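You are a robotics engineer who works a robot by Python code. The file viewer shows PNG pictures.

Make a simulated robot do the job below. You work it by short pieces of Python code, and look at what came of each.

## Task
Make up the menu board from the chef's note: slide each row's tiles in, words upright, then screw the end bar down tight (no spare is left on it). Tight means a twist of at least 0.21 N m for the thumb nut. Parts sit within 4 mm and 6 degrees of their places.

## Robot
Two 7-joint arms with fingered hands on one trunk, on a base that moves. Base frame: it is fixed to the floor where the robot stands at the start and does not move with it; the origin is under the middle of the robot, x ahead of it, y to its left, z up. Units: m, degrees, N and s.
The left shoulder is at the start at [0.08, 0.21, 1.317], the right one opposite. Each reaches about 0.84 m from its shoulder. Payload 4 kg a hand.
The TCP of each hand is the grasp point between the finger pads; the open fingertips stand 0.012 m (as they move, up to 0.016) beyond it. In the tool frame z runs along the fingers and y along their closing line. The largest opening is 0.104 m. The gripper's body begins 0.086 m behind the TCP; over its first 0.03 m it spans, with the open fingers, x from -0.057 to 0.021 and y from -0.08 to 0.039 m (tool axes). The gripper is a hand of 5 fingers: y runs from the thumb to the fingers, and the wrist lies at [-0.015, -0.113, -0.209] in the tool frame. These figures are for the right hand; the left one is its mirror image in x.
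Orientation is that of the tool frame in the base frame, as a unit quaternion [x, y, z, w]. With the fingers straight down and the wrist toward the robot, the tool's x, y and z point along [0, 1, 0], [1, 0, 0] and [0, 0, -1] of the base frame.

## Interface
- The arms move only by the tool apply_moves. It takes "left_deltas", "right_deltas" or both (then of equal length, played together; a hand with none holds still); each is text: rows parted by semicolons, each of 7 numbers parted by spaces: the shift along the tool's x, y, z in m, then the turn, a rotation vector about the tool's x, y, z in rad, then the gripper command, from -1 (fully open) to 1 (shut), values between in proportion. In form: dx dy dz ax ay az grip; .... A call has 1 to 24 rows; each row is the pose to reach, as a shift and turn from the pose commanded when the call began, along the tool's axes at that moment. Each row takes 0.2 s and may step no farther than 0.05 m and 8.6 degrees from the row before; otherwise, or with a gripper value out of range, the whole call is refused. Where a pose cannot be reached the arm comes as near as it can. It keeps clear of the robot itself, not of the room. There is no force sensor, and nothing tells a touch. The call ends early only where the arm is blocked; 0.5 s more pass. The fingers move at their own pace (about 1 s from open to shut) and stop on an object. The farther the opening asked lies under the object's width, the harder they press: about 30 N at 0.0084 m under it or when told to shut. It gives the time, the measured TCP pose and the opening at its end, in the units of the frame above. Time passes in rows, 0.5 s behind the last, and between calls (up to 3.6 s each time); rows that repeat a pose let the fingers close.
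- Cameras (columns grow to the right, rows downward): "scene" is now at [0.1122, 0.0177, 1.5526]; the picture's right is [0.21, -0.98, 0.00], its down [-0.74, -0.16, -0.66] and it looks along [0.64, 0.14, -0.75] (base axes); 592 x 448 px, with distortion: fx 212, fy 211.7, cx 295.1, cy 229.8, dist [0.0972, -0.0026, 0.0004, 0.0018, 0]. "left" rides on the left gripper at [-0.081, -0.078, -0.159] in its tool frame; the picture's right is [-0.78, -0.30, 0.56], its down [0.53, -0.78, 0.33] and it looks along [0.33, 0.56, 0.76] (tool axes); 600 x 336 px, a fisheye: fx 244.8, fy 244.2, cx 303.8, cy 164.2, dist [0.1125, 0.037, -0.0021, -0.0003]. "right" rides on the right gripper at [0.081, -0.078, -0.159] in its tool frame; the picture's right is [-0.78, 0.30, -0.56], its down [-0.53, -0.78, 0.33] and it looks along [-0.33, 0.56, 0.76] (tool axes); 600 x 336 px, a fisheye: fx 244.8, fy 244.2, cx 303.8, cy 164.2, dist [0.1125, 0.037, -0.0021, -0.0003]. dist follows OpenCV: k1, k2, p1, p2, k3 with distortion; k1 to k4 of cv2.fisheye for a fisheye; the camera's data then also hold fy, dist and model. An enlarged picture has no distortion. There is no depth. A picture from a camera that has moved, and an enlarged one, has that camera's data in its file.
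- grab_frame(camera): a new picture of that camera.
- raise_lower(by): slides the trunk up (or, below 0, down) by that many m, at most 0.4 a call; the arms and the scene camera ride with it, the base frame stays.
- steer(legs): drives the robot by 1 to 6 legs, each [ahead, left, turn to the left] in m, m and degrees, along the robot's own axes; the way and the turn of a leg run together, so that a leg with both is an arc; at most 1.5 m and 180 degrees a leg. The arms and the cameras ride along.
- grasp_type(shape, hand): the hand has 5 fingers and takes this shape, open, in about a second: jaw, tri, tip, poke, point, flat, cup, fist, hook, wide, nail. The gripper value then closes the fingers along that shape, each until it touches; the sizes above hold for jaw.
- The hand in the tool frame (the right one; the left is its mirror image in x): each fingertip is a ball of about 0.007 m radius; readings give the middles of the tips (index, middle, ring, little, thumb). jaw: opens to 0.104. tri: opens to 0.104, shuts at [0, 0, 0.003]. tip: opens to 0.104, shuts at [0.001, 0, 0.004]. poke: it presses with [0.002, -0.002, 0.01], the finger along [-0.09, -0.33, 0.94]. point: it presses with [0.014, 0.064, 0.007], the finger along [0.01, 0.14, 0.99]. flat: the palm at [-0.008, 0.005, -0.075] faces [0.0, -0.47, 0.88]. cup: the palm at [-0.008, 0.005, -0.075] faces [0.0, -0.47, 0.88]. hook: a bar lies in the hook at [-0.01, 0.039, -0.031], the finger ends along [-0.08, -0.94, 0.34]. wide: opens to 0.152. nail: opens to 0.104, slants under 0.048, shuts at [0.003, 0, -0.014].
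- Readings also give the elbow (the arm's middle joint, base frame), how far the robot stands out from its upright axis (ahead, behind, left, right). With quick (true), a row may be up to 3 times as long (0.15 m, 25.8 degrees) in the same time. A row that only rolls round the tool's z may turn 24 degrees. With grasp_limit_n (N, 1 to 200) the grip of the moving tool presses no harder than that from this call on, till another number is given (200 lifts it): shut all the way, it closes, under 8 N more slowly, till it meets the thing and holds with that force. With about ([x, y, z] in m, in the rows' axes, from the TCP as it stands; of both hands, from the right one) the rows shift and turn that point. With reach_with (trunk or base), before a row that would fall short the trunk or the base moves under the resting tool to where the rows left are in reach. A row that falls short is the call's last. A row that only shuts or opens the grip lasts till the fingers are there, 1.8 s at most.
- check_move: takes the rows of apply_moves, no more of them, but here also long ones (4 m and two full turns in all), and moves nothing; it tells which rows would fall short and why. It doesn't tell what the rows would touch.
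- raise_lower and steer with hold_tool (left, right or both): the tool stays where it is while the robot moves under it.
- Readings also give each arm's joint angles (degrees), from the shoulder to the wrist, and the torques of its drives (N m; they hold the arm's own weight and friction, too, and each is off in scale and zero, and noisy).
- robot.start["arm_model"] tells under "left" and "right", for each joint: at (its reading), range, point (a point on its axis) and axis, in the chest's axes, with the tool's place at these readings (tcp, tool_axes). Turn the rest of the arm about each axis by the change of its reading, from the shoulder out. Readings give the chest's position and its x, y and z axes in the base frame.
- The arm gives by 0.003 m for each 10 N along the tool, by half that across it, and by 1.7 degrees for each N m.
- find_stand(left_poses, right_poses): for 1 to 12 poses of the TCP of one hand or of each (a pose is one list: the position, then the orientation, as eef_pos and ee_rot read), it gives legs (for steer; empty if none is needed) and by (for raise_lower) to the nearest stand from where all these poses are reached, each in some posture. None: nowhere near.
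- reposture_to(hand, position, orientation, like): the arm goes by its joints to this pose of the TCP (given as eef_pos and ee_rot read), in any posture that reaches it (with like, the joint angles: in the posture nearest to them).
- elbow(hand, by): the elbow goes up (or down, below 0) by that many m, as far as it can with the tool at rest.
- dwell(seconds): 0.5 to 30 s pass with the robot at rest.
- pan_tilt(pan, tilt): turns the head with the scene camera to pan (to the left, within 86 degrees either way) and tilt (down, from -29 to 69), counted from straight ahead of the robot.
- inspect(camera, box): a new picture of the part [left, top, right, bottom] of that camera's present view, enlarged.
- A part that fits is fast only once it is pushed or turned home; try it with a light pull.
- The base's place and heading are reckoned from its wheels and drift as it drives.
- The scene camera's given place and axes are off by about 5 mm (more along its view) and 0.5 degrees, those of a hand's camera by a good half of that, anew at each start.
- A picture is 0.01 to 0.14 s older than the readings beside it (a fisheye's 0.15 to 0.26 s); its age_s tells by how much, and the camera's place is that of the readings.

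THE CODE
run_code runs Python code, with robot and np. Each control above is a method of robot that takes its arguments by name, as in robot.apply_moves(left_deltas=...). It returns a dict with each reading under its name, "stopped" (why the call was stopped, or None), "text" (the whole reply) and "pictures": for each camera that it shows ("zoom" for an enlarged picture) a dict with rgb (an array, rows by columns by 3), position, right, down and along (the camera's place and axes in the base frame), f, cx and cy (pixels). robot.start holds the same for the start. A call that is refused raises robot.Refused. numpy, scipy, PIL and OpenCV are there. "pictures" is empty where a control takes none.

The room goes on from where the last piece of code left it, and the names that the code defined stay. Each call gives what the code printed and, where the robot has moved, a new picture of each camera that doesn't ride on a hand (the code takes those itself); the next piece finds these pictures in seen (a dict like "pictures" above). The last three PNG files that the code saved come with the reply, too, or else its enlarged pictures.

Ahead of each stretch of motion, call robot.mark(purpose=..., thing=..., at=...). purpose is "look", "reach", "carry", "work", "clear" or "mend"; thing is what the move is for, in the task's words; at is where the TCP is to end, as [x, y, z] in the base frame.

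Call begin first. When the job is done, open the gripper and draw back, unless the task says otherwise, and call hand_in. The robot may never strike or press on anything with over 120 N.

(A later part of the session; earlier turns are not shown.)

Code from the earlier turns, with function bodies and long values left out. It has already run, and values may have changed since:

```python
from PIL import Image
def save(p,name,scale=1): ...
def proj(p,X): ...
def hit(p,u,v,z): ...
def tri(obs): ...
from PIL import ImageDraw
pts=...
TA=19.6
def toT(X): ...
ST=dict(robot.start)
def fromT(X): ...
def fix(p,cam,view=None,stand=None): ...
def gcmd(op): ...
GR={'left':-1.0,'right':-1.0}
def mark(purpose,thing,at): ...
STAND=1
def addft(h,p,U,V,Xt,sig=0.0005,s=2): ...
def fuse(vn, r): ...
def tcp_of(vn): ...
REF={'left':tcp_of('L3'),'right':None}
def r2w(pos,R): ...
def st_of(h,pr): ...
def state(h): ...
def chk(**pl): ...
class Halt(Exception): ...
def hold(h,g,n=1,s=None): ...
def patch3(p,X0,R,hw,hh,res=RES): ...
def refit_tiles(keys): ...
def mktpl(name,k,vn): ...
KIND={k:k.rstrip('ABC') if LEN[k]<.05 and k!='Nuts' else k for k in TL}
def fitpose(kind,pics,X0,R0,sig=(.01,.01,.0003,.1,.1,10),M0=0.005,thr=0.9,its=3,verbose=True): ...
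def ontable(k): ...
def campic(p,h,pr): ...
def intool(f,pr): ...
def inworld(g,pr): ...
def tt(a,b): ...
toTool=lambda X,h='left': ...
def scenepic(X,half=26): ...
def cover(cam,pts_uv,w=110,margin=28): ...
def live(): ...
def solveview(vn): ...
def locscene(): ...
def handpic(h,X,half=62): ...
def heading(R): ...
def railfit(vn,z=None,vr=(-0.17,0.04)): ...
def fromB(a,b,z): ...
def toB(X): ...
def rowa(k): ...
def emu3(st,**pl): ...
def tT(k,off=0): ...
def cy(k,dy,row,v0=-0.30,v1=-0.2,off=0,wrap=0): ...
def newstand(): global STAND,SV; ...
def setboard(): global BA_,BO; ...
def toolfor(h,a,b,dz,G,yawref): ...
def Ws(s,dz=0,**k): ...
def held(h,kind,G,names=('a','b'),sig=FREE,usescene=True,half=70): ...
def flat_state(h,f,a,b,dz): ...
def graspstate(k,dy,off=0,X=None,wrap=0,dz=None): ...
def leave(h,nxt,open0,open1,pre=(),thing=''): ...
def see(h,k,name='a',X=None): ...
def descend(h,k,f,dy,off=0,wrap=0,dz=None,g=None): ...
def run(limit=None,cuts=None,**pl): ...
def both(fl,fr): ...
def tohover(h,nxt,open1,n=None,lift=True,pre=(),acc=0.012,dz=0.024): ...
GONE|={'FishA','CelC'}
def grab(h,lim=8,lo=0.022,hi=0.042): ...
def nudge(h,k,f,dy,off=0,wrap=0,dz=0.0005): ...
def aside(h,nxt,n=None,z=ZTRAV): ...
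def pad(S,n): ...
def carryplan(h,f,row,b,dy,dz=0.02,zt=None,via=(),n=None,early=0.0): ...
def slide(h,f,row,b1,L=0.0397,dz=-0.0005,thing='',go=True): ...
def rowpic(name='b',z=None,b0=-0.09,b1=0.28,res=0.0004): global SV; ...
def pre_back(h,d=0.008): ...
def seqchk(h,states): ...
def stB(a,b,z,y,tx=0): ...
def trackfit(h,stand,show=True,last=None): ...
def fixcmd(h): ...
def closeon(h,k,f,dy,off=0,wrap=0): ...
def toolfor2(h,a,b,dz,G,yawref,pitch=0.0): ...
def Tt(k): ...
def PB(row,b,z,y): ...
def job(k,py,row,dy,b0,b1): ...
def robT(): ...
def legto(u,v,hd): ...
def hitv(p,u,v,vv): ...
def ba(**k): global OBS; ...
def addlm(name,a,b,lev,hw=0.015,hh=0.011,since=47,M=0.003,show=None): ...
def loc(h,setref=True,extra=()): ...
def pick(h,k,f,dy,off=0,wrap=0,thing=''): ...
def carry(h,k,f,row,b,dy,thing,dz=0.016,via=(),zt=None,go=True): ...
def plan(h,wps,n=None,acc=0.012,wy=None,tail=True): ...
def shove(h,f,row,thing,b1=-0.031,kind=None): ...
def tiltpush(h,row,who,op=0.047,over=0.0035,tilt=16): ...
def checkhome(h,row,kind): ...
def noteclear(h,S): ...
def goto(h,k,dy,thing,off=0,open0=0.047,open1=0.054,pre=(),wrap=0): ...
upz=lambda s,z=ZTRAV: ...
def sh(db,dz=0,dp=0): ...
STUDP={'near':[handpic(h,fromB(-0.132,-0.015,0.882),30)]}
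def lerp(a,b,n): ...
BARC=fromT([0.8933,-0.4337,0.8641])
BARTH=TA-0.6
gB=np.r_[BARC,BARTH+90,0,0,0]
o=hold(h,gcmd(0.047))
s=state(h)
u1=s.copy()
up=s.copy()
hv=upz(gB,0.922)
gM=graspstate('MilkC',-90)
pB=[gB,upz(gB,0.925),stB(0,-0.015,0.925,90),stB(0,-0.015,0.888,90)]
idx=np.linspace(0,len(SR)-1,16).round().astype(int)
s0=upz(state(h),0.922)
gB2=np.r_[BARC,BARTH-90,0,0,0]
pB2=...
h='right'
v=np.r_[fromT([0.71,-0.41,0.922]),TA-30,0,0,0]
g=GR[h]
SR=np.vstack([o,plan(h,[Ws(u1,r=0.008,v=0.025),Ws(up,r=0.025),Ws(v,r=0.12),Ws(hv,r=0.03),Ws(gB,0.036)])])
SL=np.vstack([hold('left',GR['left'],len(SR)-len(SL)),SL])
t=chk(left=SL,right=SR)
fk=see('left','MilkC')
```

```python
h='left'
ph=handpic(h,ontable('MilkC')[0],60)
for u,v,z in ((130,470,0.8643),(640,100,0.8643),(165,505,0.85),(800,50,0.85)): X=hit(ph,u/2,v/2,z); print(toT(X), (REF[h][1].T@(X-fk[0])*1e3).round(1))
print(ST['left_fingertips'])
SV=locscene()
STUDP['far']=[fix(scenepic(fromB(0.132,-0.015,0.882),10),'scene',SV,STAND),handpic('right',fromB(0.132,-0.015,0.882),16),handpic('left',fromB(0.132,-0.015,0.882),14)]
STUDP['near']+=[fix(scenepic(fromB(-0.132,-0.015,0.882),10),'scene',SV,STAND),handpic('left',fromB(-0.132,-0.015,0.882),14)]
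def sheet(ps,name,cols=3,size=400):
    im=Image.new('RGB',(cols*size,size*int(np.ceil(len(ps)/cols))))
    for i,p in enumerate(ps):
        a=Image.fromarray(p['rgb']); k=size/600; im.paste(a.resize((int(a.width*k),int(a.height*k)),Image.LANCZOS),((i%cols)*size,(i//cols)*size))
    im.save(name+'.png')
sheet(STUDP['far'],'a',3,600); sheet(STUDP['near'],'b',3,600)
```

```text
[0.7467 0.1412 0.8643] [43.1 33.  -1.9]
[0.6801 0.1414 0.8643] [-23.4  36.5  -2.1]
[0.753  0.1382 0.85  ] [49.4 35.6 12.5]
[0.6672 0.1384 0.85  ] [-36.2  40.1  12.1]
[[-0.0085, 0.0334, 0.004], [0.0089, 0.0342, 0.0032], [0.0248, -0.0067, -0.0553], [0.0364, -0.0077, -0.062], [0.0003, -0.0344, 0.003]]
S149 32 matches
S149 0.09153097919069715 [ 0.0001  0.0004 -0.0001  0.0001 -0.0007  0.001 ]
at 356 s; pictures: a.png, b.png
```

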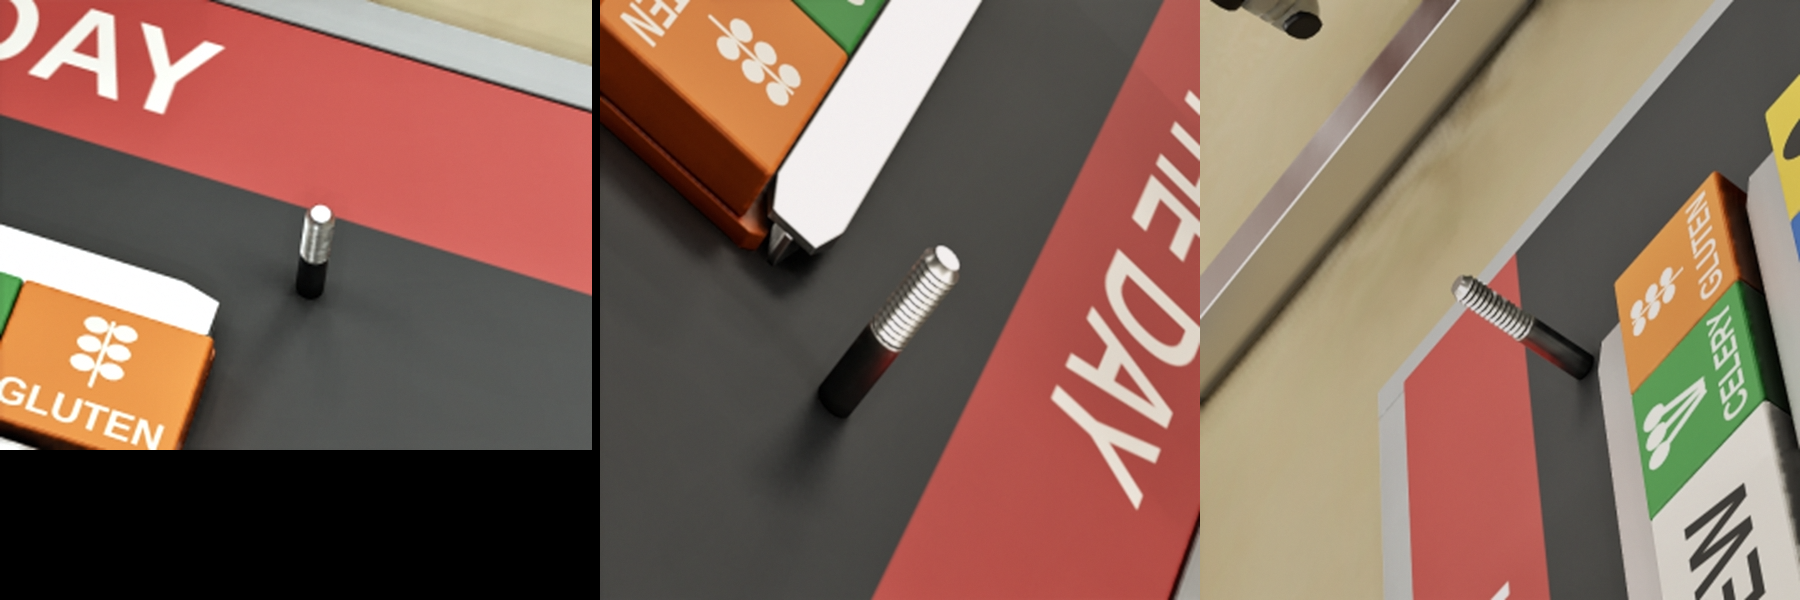

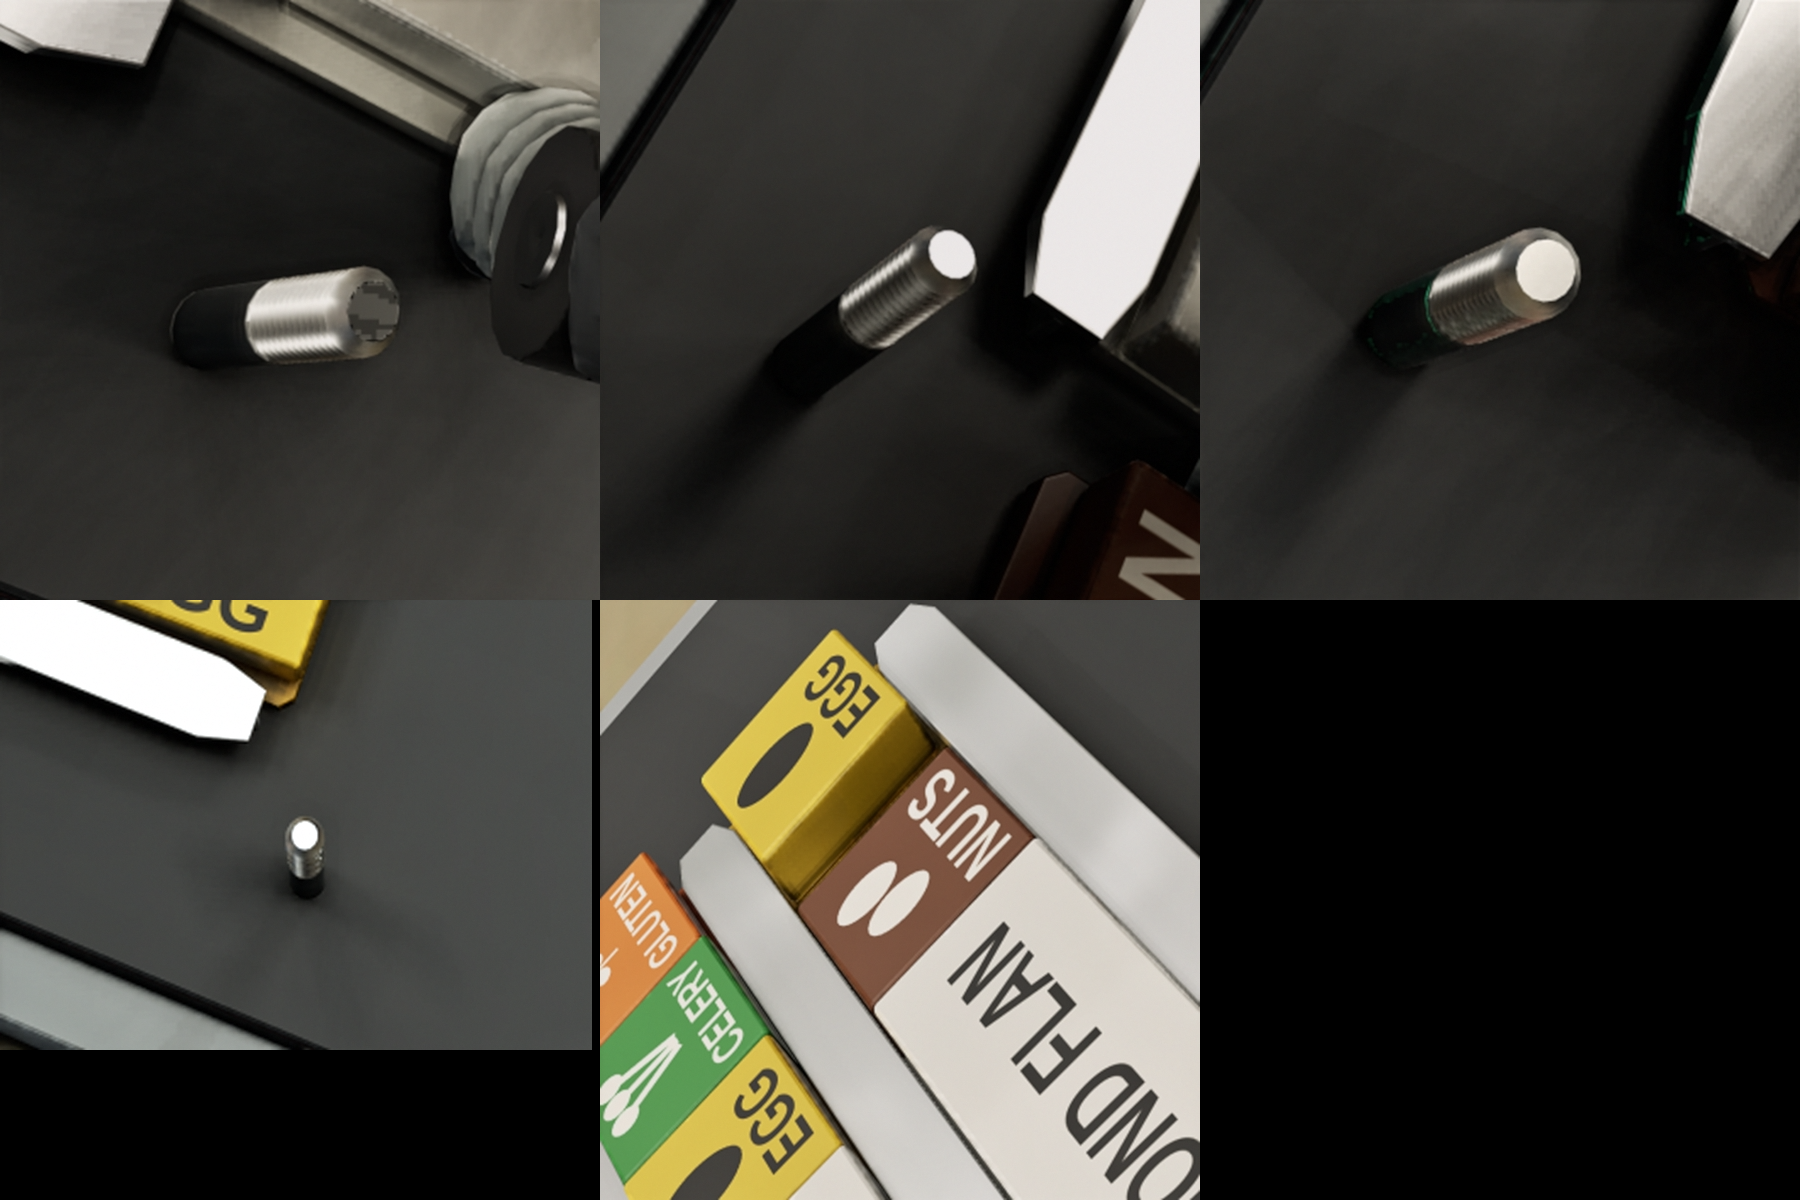

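```python
f0=STUDP['far']; n0=STUDP['near']
SF=tri([(f0[0],320.5,213),(f0[1],947.5-600,258),(f0[2],1459-1200,283)]); SN=tri([(n0[0],374,311),(n0[1],951.5-600,254.5),(n0[2],1545-1200,270),(n0[3],304.5,834-600)])
print(toB(SF[0]),SF[1],toB(SN[0]),SN[1])
h='left'
g=intool(fk,REF[h])[0]; s=state(h); s[:3]+=REF[h][1]@(g-np.array([0,0.0025,0.0145])); s[4:6]=0; s[3]=graspstate('MilkC',-90,X=fk)[3]
S=plan(h,[Ws(s,v=0.006)],acc=0.006); S[:,6]=gcmd(0.046)
mark('reach','MILK tile',s[:3]-[0,0,0.014]); run(left=S)
fk=see(h,'MilkC','a',fk); print(ST['left_fingertips'])
```

```text
[ 0.1323 -0.0155  0.8921] [0.0001, 0.0003, 0.0003] [-0.1336 -0.0155  0.892 ] [0.0001, 0.0, 0.0002, 0.0002]
left t=357.0 rows 5 read-cmd mm [ 1.   0.2 -1.3] deg [-0.19  0.24 -0.08] open 0.0455 q [  64   64  -82   46   98  -96 -121] chest z 1.2791
L150 21 matches
L150 n 19 med 0.04 seen-ref mm [ 0.4  0.2 -0.3] deg [-0.27  0.27 -0.13] T [0.7061 0.1791 0.8764]
Milk wins [26] med err mm 0.02 shift mm [ 0.04  0.15 -0.  ] turn [ 0.   -0.   -0.02]
  in tool [-0.3  2.5 14.2]
[[-0.0091, 0.0297, 0.0037], [0.0088, 0.0305, 0.0045], [0.025, -0.0069, -0.0544], [0.0373, -0.0081, -0.0609], [-0.0004, -0.0302, 0.003]]
at 357 s; pictures: scene, a.png
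```

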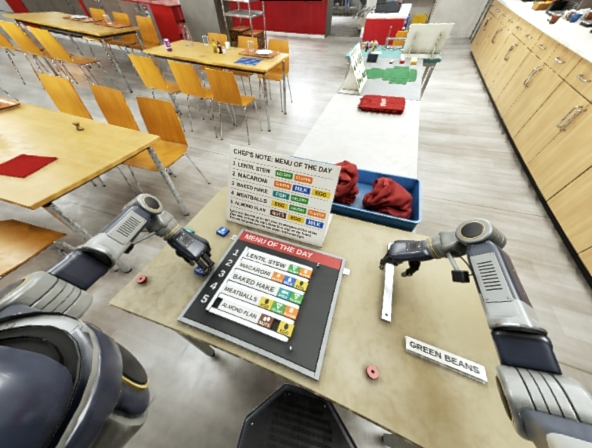

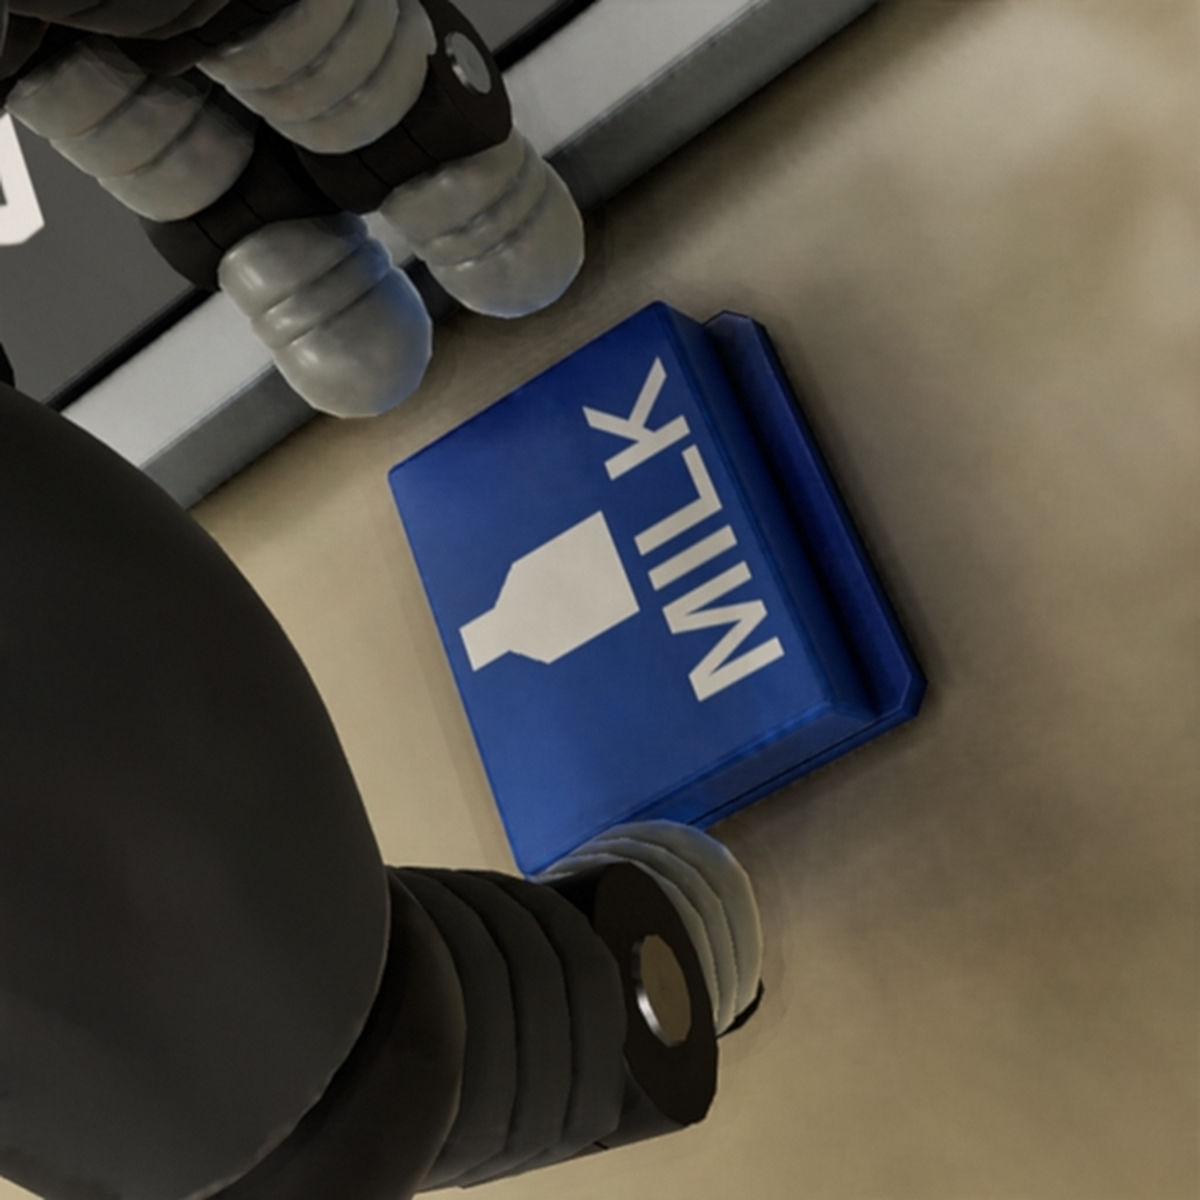

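```python
import inspect as _ins
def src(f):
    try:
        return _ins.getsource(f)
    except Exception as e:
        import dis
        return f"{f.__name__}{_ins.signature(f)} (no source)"
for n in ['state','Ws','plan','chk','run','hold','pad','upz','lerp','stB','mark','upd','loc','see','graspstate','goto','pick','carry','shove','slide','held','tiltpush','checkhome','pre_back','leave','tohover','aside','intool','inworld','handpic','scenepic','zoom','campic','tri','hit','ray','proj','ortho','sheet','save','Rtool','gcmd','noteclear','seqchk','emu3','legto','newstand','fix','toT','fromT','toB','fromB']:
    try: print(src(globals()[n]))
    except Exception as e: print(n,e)
print(state('left'),state('right')); print(fk)
```

```text
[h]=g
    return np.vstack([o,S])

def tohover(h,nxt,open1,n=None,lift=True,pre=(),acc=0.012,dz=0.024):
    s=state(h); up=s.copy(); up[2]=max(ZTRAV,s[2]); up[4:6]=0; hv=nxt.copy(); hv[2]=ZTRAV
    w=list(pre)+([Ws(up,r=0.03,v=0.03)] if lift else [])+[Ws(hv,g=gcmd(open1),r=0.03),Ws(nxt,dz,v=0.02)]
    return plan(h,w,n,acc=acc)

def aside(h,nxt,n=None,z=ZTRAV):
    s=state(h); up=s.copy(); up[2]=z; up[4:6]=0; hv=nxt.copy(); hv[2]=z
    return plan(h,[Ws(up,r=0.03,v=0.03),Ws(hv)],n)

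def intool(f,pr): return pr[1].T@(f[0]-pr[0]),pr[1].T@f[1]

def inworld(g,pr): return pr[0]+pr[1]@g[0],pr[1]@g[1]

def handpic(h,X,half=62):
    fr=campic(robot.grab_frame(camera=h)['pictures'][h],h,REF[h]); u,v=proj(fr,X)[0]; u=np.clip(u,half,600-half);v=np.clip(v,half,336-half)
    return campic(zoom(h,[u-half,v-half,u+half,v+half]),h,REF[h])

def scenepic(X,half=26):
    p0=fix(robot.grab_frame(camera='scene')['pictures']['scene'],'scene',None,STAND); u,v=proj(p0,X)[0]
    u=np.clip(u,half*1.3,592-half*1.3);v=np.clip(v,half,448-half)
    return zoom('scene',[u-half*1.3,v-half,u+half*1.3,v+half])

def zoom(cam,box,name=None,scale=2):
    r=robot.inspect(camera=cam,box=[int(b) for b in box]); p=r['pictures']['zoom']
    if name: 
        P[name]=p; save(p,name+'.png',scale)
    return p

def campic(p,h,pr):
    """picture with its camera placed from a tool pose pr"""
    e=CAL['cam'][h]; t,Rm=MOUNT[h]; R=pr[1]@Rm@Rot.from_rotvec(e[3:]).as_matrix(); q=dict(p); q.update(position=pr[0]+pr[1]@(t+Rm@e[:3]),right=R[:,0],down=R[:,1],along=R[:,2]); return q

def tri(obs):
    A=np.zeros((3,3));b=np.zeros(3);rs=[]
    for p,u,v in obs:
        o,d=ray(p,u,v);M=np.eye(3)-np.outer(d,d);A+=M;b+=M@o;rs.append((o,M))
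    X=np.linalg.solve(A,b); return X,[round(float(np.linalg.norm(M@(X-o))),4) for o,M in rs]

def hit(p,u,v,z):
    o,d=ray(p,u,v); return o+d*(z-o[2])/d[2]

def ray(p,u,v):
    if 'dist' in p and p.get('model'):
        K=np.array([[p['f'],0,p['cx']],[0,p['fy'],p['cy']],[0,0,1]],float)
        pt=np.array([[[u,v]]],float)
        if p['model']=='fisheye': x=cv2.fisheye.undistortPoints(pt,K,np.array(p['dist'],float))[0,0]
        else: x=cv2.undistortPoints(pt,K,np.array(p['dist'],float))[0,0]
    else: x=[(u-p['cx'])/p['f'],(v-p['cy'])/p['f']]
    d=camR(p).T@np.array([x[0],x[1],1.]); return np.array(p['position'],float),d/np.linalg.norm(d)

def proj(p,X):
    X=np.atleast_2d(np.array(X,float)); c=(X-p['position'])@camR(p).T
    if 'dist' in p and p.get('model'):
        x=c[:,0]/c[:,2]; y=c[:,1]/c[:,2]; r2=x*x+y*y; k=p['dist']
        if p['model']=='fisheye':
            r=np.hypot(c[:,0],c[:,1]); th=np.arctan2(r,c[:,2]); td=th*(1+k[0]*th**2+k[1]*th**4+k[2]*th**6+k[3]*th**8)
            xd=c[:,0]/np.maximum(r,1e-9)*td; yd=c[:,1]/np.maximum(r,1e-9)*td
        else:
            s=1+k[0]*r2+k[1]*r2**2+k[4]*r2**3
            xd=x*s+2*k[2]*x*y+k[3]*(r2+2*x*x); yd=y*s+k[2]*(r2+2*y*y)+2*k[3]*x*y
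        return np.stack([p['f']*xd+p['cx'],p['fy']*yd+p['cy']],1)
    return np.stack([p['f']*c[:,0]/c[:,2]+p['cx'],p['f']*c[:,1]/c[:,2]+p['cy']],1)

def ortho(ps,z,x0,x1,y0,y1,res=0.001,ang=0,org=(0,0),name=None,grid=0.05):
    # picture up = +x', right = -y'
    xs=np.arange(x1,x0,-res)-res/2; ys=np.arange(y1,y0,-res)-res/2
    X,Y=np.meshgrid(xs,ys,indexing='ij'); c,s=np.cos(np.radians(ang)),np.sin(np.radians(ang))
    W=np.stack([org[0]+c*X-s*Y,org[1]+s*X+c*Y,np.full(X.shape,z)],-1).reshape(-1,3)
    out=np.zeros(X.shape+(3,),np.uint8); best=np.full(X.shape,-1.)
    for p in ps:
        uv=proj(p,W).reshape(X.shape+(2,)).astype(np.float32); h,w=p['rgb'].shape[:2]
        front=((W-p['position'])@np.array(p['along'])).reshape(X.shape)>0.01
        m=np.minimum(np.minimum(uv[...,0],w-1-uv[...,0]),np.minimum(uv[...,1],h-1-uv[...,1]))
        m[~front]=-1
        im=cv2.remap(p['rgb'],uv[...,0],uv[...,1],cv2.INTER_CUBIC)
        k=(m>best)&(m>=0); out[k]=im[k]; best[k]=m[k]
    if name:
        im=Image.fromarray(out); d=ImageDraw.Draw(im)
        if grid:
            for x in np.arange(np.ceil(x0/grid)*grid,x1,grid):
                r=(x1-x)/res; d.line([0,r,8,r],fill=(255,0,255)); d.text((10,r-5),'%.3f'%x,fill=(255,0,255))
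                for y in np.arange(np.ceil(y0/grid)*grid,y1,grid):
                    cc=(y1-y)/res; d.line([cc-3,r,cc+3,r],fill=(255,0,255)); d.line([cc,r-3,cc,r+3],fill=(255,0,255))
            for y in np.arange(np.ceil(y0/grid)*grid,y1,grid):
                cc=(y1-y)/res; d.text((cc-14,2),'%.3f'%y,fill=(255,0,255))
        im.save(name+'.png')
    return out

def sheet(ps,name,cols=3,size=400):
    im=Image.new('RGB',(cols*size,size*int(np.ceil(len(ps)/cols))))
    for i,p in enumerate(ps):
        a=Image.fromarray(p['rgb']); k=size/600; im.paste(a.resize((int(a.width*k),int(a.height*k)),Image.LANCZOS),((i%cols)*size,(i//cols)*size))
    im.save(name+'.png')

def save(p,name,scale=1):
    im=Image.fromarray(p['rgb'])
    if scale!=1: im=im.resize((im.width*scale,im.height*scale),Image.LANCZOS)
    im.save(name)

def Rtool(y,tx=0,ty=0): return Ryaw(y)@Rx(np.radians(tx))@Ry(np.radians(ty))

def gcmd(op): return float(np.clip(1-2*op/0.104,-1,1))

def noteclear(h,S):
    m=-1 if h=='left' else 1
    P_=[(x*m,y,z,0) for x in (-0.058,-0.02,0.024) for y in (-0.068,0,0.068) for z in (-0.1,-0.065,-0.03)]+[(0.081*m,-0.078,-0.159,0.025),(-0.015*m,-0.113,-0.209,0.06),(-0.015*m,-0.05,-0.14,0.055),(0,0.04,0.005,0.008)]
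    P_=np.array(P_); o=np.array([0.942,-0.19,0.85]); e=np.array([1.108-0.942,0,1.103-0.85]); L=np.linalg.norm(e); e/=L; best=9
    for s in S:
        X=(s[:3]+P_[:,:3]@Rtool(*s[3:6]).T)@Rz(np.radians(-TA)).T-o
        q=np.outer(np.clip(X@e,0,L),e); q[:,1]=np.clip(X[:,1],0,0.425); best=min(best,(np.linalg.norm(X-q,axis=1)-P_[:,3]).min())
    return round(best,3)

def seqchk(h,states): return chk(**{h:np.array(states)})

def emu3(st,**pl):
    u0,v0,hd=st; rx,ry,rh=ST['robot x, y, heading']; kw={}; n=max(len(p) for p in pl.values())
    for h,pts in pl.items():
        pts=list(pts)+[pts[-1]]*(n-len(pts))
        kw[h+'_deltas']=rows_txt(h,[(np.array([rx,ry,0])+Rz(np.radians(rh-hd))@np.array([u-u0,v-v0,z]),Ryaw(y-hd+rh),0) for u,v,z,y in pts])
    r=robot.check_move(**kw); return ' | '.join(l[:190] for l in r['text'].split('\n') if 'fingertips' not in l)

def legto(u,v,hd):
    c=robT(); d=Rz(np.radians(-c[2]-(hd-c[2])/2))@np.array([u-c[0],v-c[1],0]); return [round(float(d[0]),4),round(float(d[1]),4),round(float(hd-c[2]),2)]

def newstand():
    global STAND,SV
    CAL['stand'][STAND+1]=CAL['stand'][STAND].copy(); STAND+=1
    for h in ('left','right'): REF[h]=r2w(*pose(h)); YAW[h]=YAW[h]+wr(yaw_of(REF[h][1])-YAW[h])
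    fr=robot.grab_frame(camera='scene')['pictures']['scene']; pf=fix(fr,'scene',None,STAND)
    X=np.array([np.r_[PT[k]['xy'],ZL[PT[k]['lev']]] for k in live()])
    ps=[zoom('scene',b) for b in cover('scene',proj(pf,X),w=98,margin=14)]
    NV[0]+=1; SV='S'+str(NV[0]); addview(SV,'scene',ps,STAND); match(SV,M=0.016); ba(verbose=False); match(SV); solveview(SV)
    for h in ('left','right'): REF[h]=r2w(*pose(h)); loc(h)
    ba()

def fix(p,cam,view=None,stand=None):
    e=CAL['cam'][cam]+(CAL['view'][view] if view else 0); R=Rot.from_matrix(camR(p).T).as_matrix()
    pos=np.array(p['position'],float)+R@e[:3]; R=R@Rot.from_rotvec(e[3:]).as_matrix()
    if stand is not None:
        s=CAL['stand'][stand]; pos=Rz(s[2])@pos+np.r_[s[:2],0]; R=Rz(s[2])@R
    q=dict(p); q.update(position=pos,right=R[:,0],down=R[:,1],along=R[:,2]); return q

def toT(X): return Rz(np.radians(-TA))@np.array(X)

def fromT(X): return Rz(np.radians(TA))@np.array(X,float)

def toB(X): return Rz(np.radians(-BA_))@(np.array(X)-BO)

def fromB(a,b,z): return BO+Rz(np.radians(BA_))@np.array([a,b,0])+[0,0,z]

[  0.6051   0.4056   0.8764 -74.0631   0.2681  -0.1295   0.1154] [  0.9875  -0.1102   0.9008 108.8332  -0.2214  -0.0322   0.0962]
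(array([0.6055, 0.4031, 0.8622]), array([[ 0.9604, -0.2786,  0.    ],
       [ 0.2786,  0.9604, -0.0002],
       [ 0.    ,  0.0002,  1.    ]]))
at 357 s; pictures: none, as the robot has not moved
```

```python
h='left'; s=state(h); R=REF[h][1]
s1=s.copy(); s1[:3]+=R@np.array([-0.0003,0.0007,0.0134])
S=plan(h,[Ws(s1,v=0.005)],acc=0.005); print(len(S),chk(left=S))
mark('reach','MILK tile',s1[:3]); run(left=S)
f=see(h,'MilkC','a',fk); print(ST['left_opening'],ST['left_fingertips'])
```

```text
5 every row is in reach
left t=358.5 rows 5 read-cmd mm [ 1.1 -0.1  1.3] deg [-0.04 -0.27  0.13] open 0.0452 q [  64   63  -82   44   97  -95 -122] chest z 1.2791
L151 21 matches
L151 n 21 med 0.05 seen-ref mm [-0.4  0.1  2.3] deg [ 0.08 -0.23  0.12] T [0.7053 0.1787 0.8653]
Milk wins [26] med err mm 0.02 shift mm [-0.07  0.62 -0.05] turn [-0.    0.    0.45]
  in tool [0.3 1.4 3.1]
0.0452 [[-0.0091, 0.0297, 0.0037], [0.0087, 0.0283, 0.0029], [0.025, -0.0069, -0.0544], [0.0373, -0.0081, -0.0609], [-0.0005, -0.0303, 0.0038]]
at 358 s; pictures: scene, a.png
```

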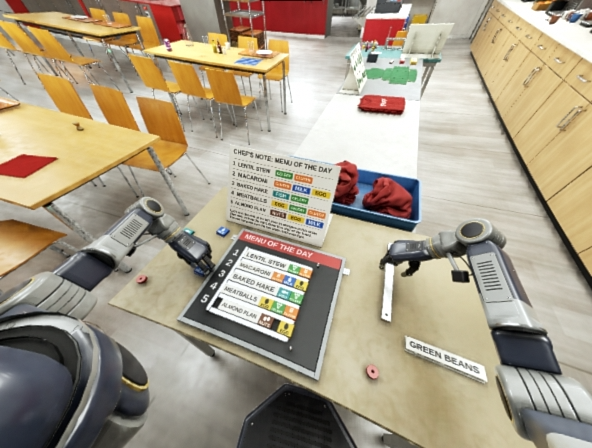

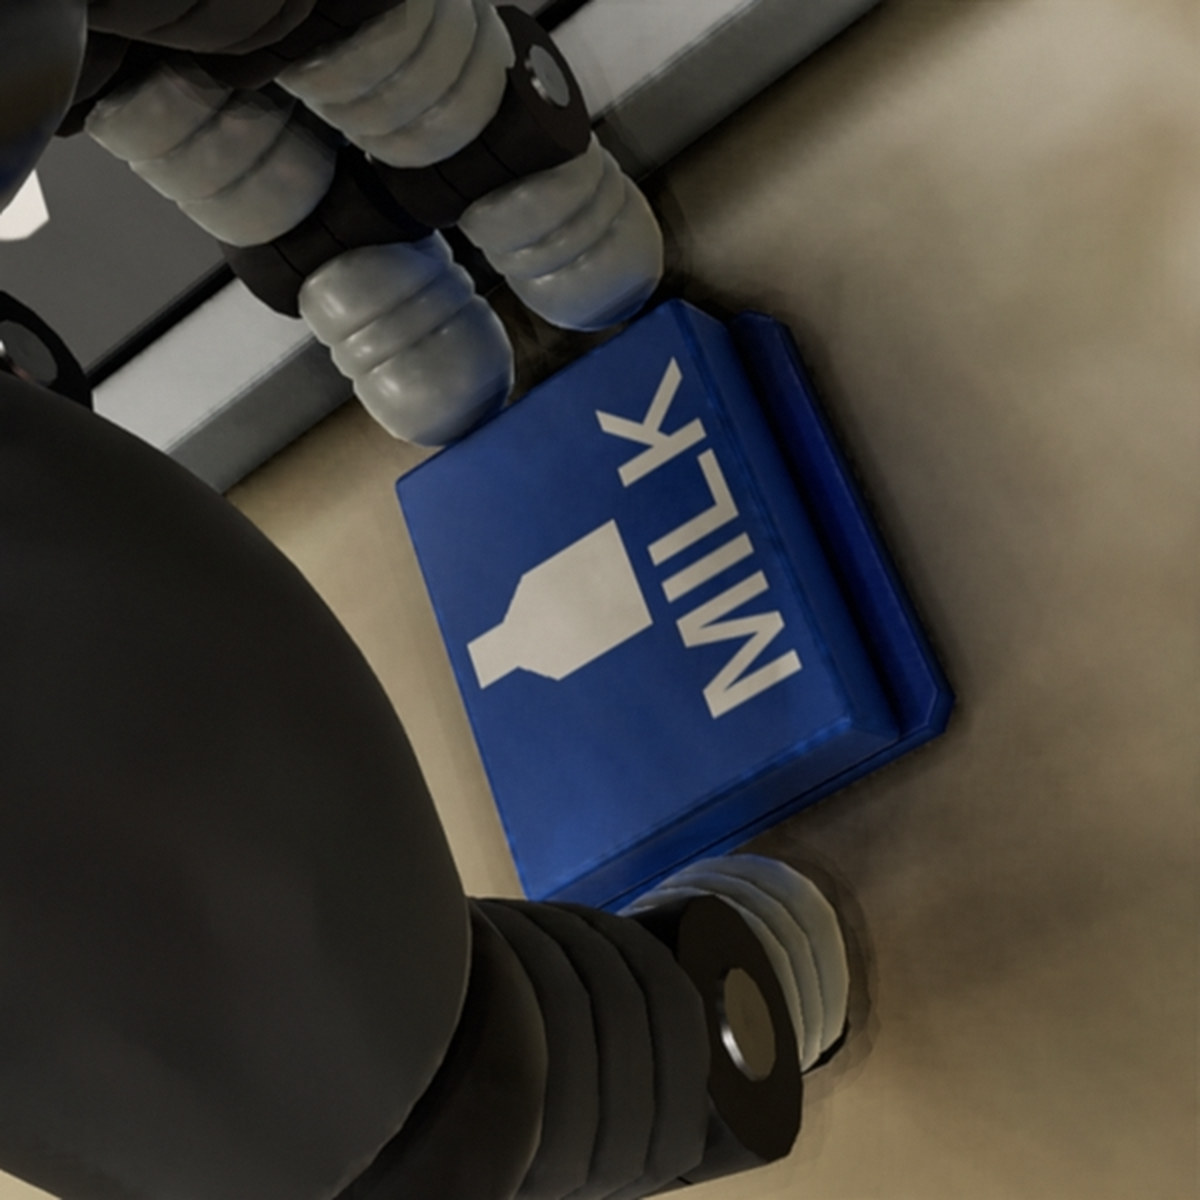

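```python
GONE.add('MilkC')
run(limit=8,left=hold('left',1.0,4)); print(ST['left_opening'],ST['left_fingertips'])
f=held('left',KIND['MilkC'],intool(f,REF['left']),usescene=False)
S=carry('left','MilkC',f,5,-0.052,-90,'MILK tile',go=False); print(np.round(S[[0,len(S)//2,-1]],3))
```

```text
left t=360.0 rows 4 read-cmd mm [ 0.9 -0.2 -1.3] deg [-0.11  0.21 -0.08] open 0.0349 q [  64   63  -82   44   97  -95 -122] chest z 1.2791
0.0349 [[-0.0083, 0.0251, 0.0038], [0.0087, 0.0236, 0.0042], [0.026, -0.0075, -0.0613], [0.0351, -0.0073, -0.0667], [-0.0001, -0.026, 0.0034]]
L152 20 matches
L152 n 20 med 0.04 seen-ref mm [ 0.6 -0.5 -1.2] deg [-0.04  0.16 -0.08] T [0.7057 0.1781 0.8641]
Milk wins [26] med err mm 0.02 shift mm [-0.11  1.86  1.12] turn [-0.2  -0.18  0.95]
  board mm [ -6.2 365.1 -14.2] rot [-0.03 -0.1  -1.78] in tool [ 0.2 -0.4  2. ]
18 every row is in reach
[[  0.605   0.404   0.872 -74.024   0.113  -0.139   1.   ]
 [  0.642   0.133   0.918 -72.878   0.13   -0.204   1.   ]
 [  0.662  -0.018   0.895 -72.243   0.14   -0.24    1.   ]]
at 360 s; pictures: scene, a.png
```

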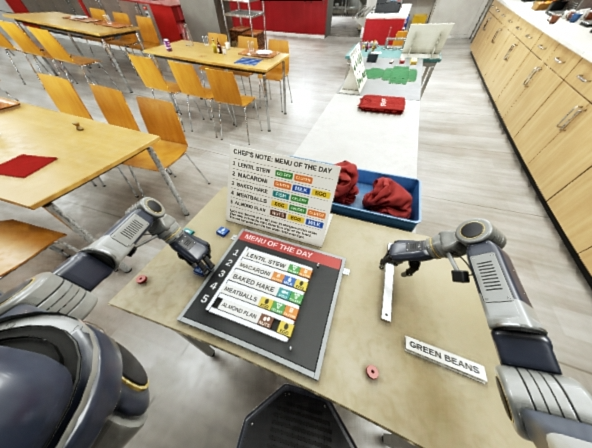

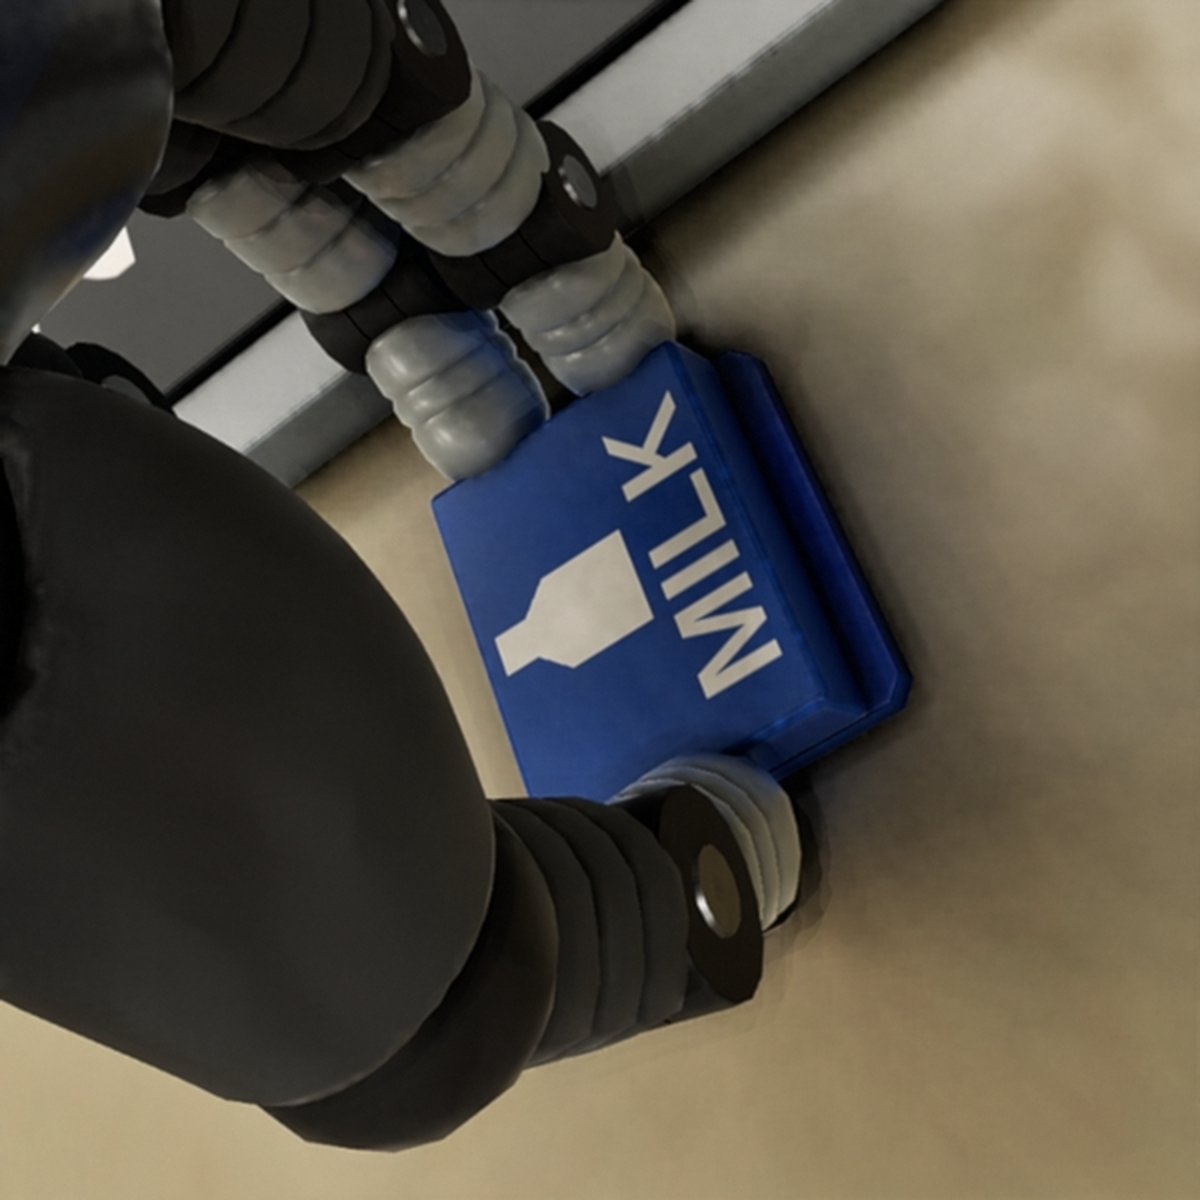

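```python
f=carry('left','MilkC',f,5,-0.052,-90,'MILK tile')
S=slide('left',f,5,-0.012,dz=-0.0002,thing='MILK tile',go=False)
```

```text
18 every row is in reach
left t=364.3 rows 18 read-cmd mm [-1.8  1.1 -1.3] deg [ 0.01 -0.07 -0.21] open 0.0347 q [  58   40 -106  111   64  -70  -46] chest z 1.2794
L153 3 matches
L153 n 3 med 0.08 seen-ref mm [-1.  -2.2 -2. ] deg [-0.07 -0.14 -0.05] T [ 0.6162 -0.2403  0.8928]
Milk wins [25] med err mm 0.03 shift mm [ 0.14 -0.09  0.09] turn [ 0.48  1.39 -0.32]
  board mm [-93.6 -53.8  14.1] rot [ 0.35  1.44 -0.38] in tool [ 0.4 -0.4  2.4]
0.0347
9 every row is in reach
at 364 s; pictures: scene, a.png, b.png
```

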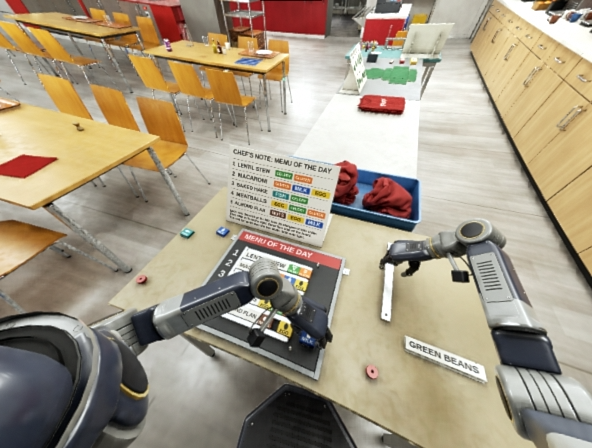

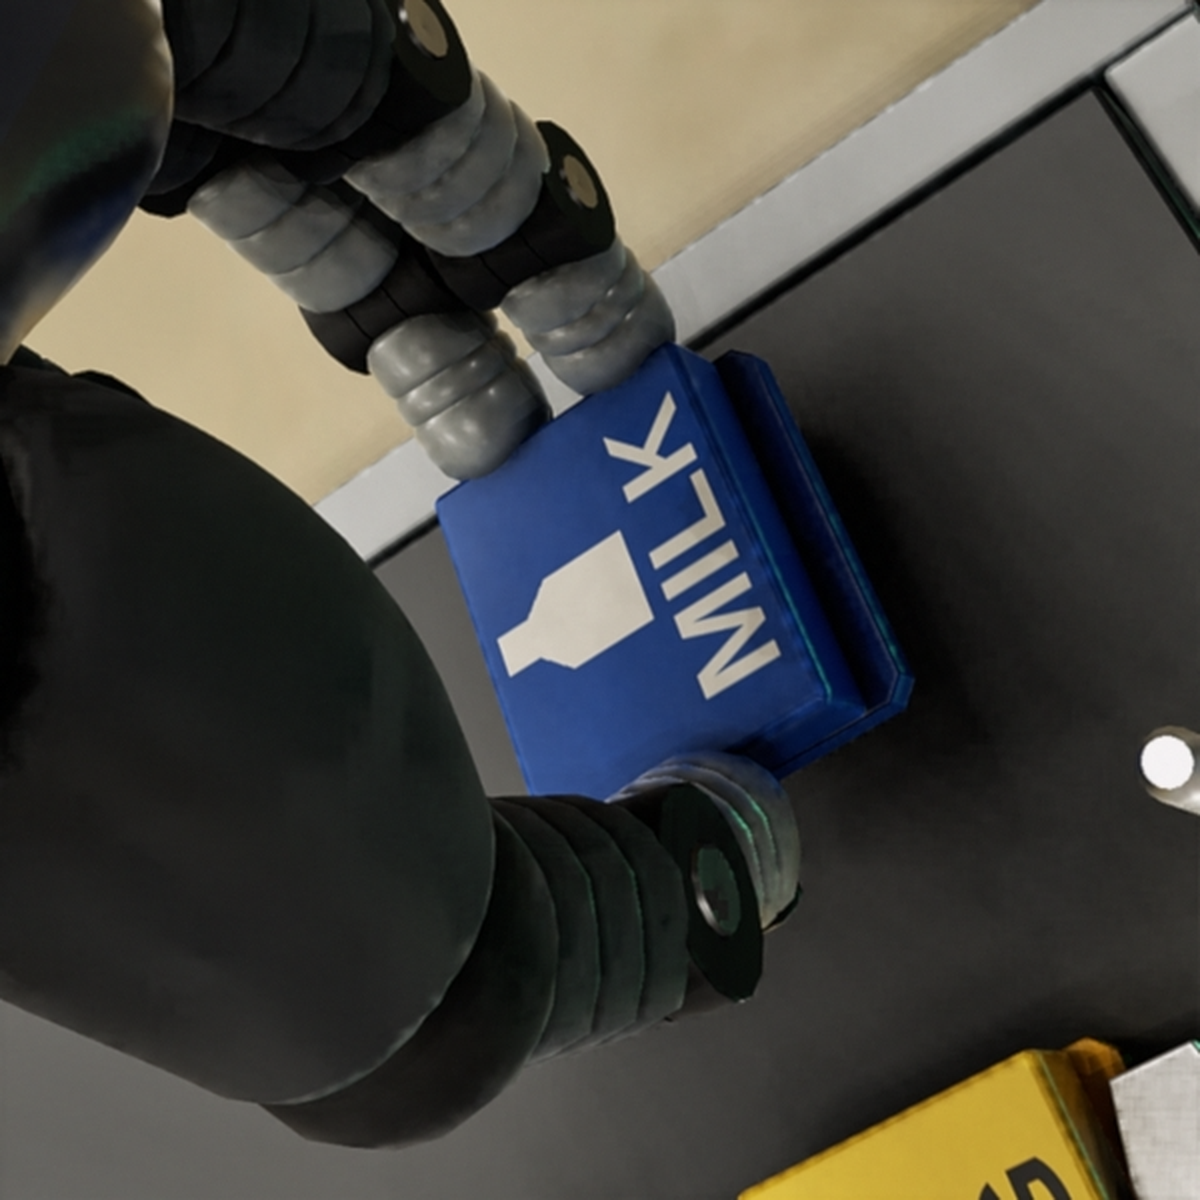

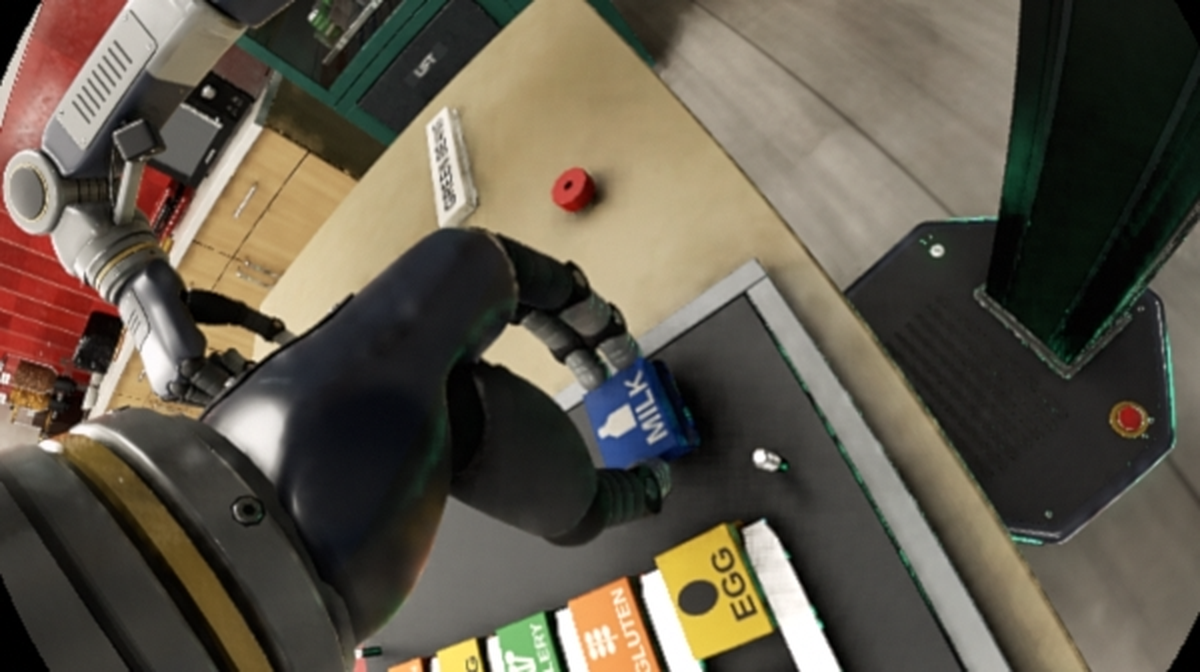

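```python
ph=handpic('left',fromB(-0.115,-0.005,0.88),60)
im=Image.fromarray(ph['rgb']).resize((1200,1200),Image.LANCZOS); d=ImageDraw.Draw(im)
pts=[SN if len(np.shape(SN))==1 else SN[0],fromB(-0.1151,0,0.8712),fromB(-0.1151+0.0075,0,0.8712),fromB(-0.1151-0.0075,0,0.8712),fromB(-0.069,0,0.8712),fromB(-0.1336,-0.0155,0.8643)]
for X in pts:
    u,v=proj(ph,X)[0]*2+0.5; d.line([u-10,v,u+10,v],fill=(255,0,255)); d.line([u,v-10,u,v+10],fill=(255,0,255))
im.save('a.png')
NUTR2=handpic('left',fromT([0.606,-0.406,0.86]),28); save(NUTR2,'b.png',2)
print(toB(SN), NUTR2['rgb'].shape)
```

```text
Traceback (most recent call last):
  File "code194", line 3, in <module>
    pts=[SN if len(np.shape(SN))==1 else SN[0],fromB(-0.1151,0,0.8712),fromB(-0.1151+0.0075,0,0.8712),fromB(-0.1151-0.0075,0,0.8712),fromB(-0.069,0,0.8712),fromB(-0.1336,-0.0155,0.8643)]
                   ~~~~~~~~^^^^
ValueError: setting an array element with a sequence. The requested array has an inhomogeneous shape after 1 dimensions. The detected shape was (2,) + inhomogeneous part.
at 364 s; pictures: 2367_zoom.png
```

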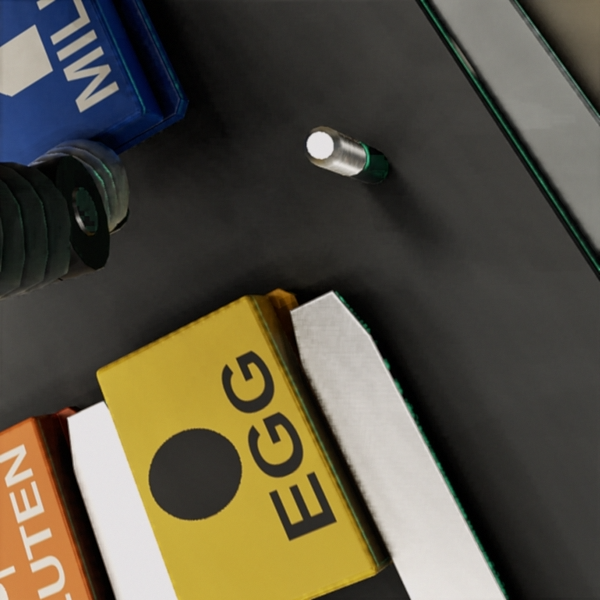

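```python
SNw=fromB(-0.1336,-0.0155,0.892); SFw=fromB(0.1323,-0.0155,0.8921)
def drawpts(p,pts,name,k=2,col=(255,0,255)):
    im=Image.fromarray(p['rgb']); im=im.resize((im.width*k,im.height*k),Image.LANCZOS); d=ImageDraw.Draw(im)
    for X in pts:
        u,v=(proj(p,X)[0]+0.5)*k-0.5; d.line([u-8,v,u+8,v],fill=col); d.line([u,v-8,u,v+8],fill=col)
    im.save(name+'.png')
drawpts(ph,[SNw,fromB(-0.1151,0,0.8712),fromB(-0.069,0,0.8712),fromB(-0.1336,-0.0155,0.8643)],'a')
NUTR2=handpic('left',fromT([0.606,-0.406,0.86]),28); save(NUTR2,'b.png',2)
print(toB(hit(ph,320,144,0.892)))
```

```text
[-0.1335 -0.0155  0.892 ]
at 364 s; pictures: a.png, b.png
```

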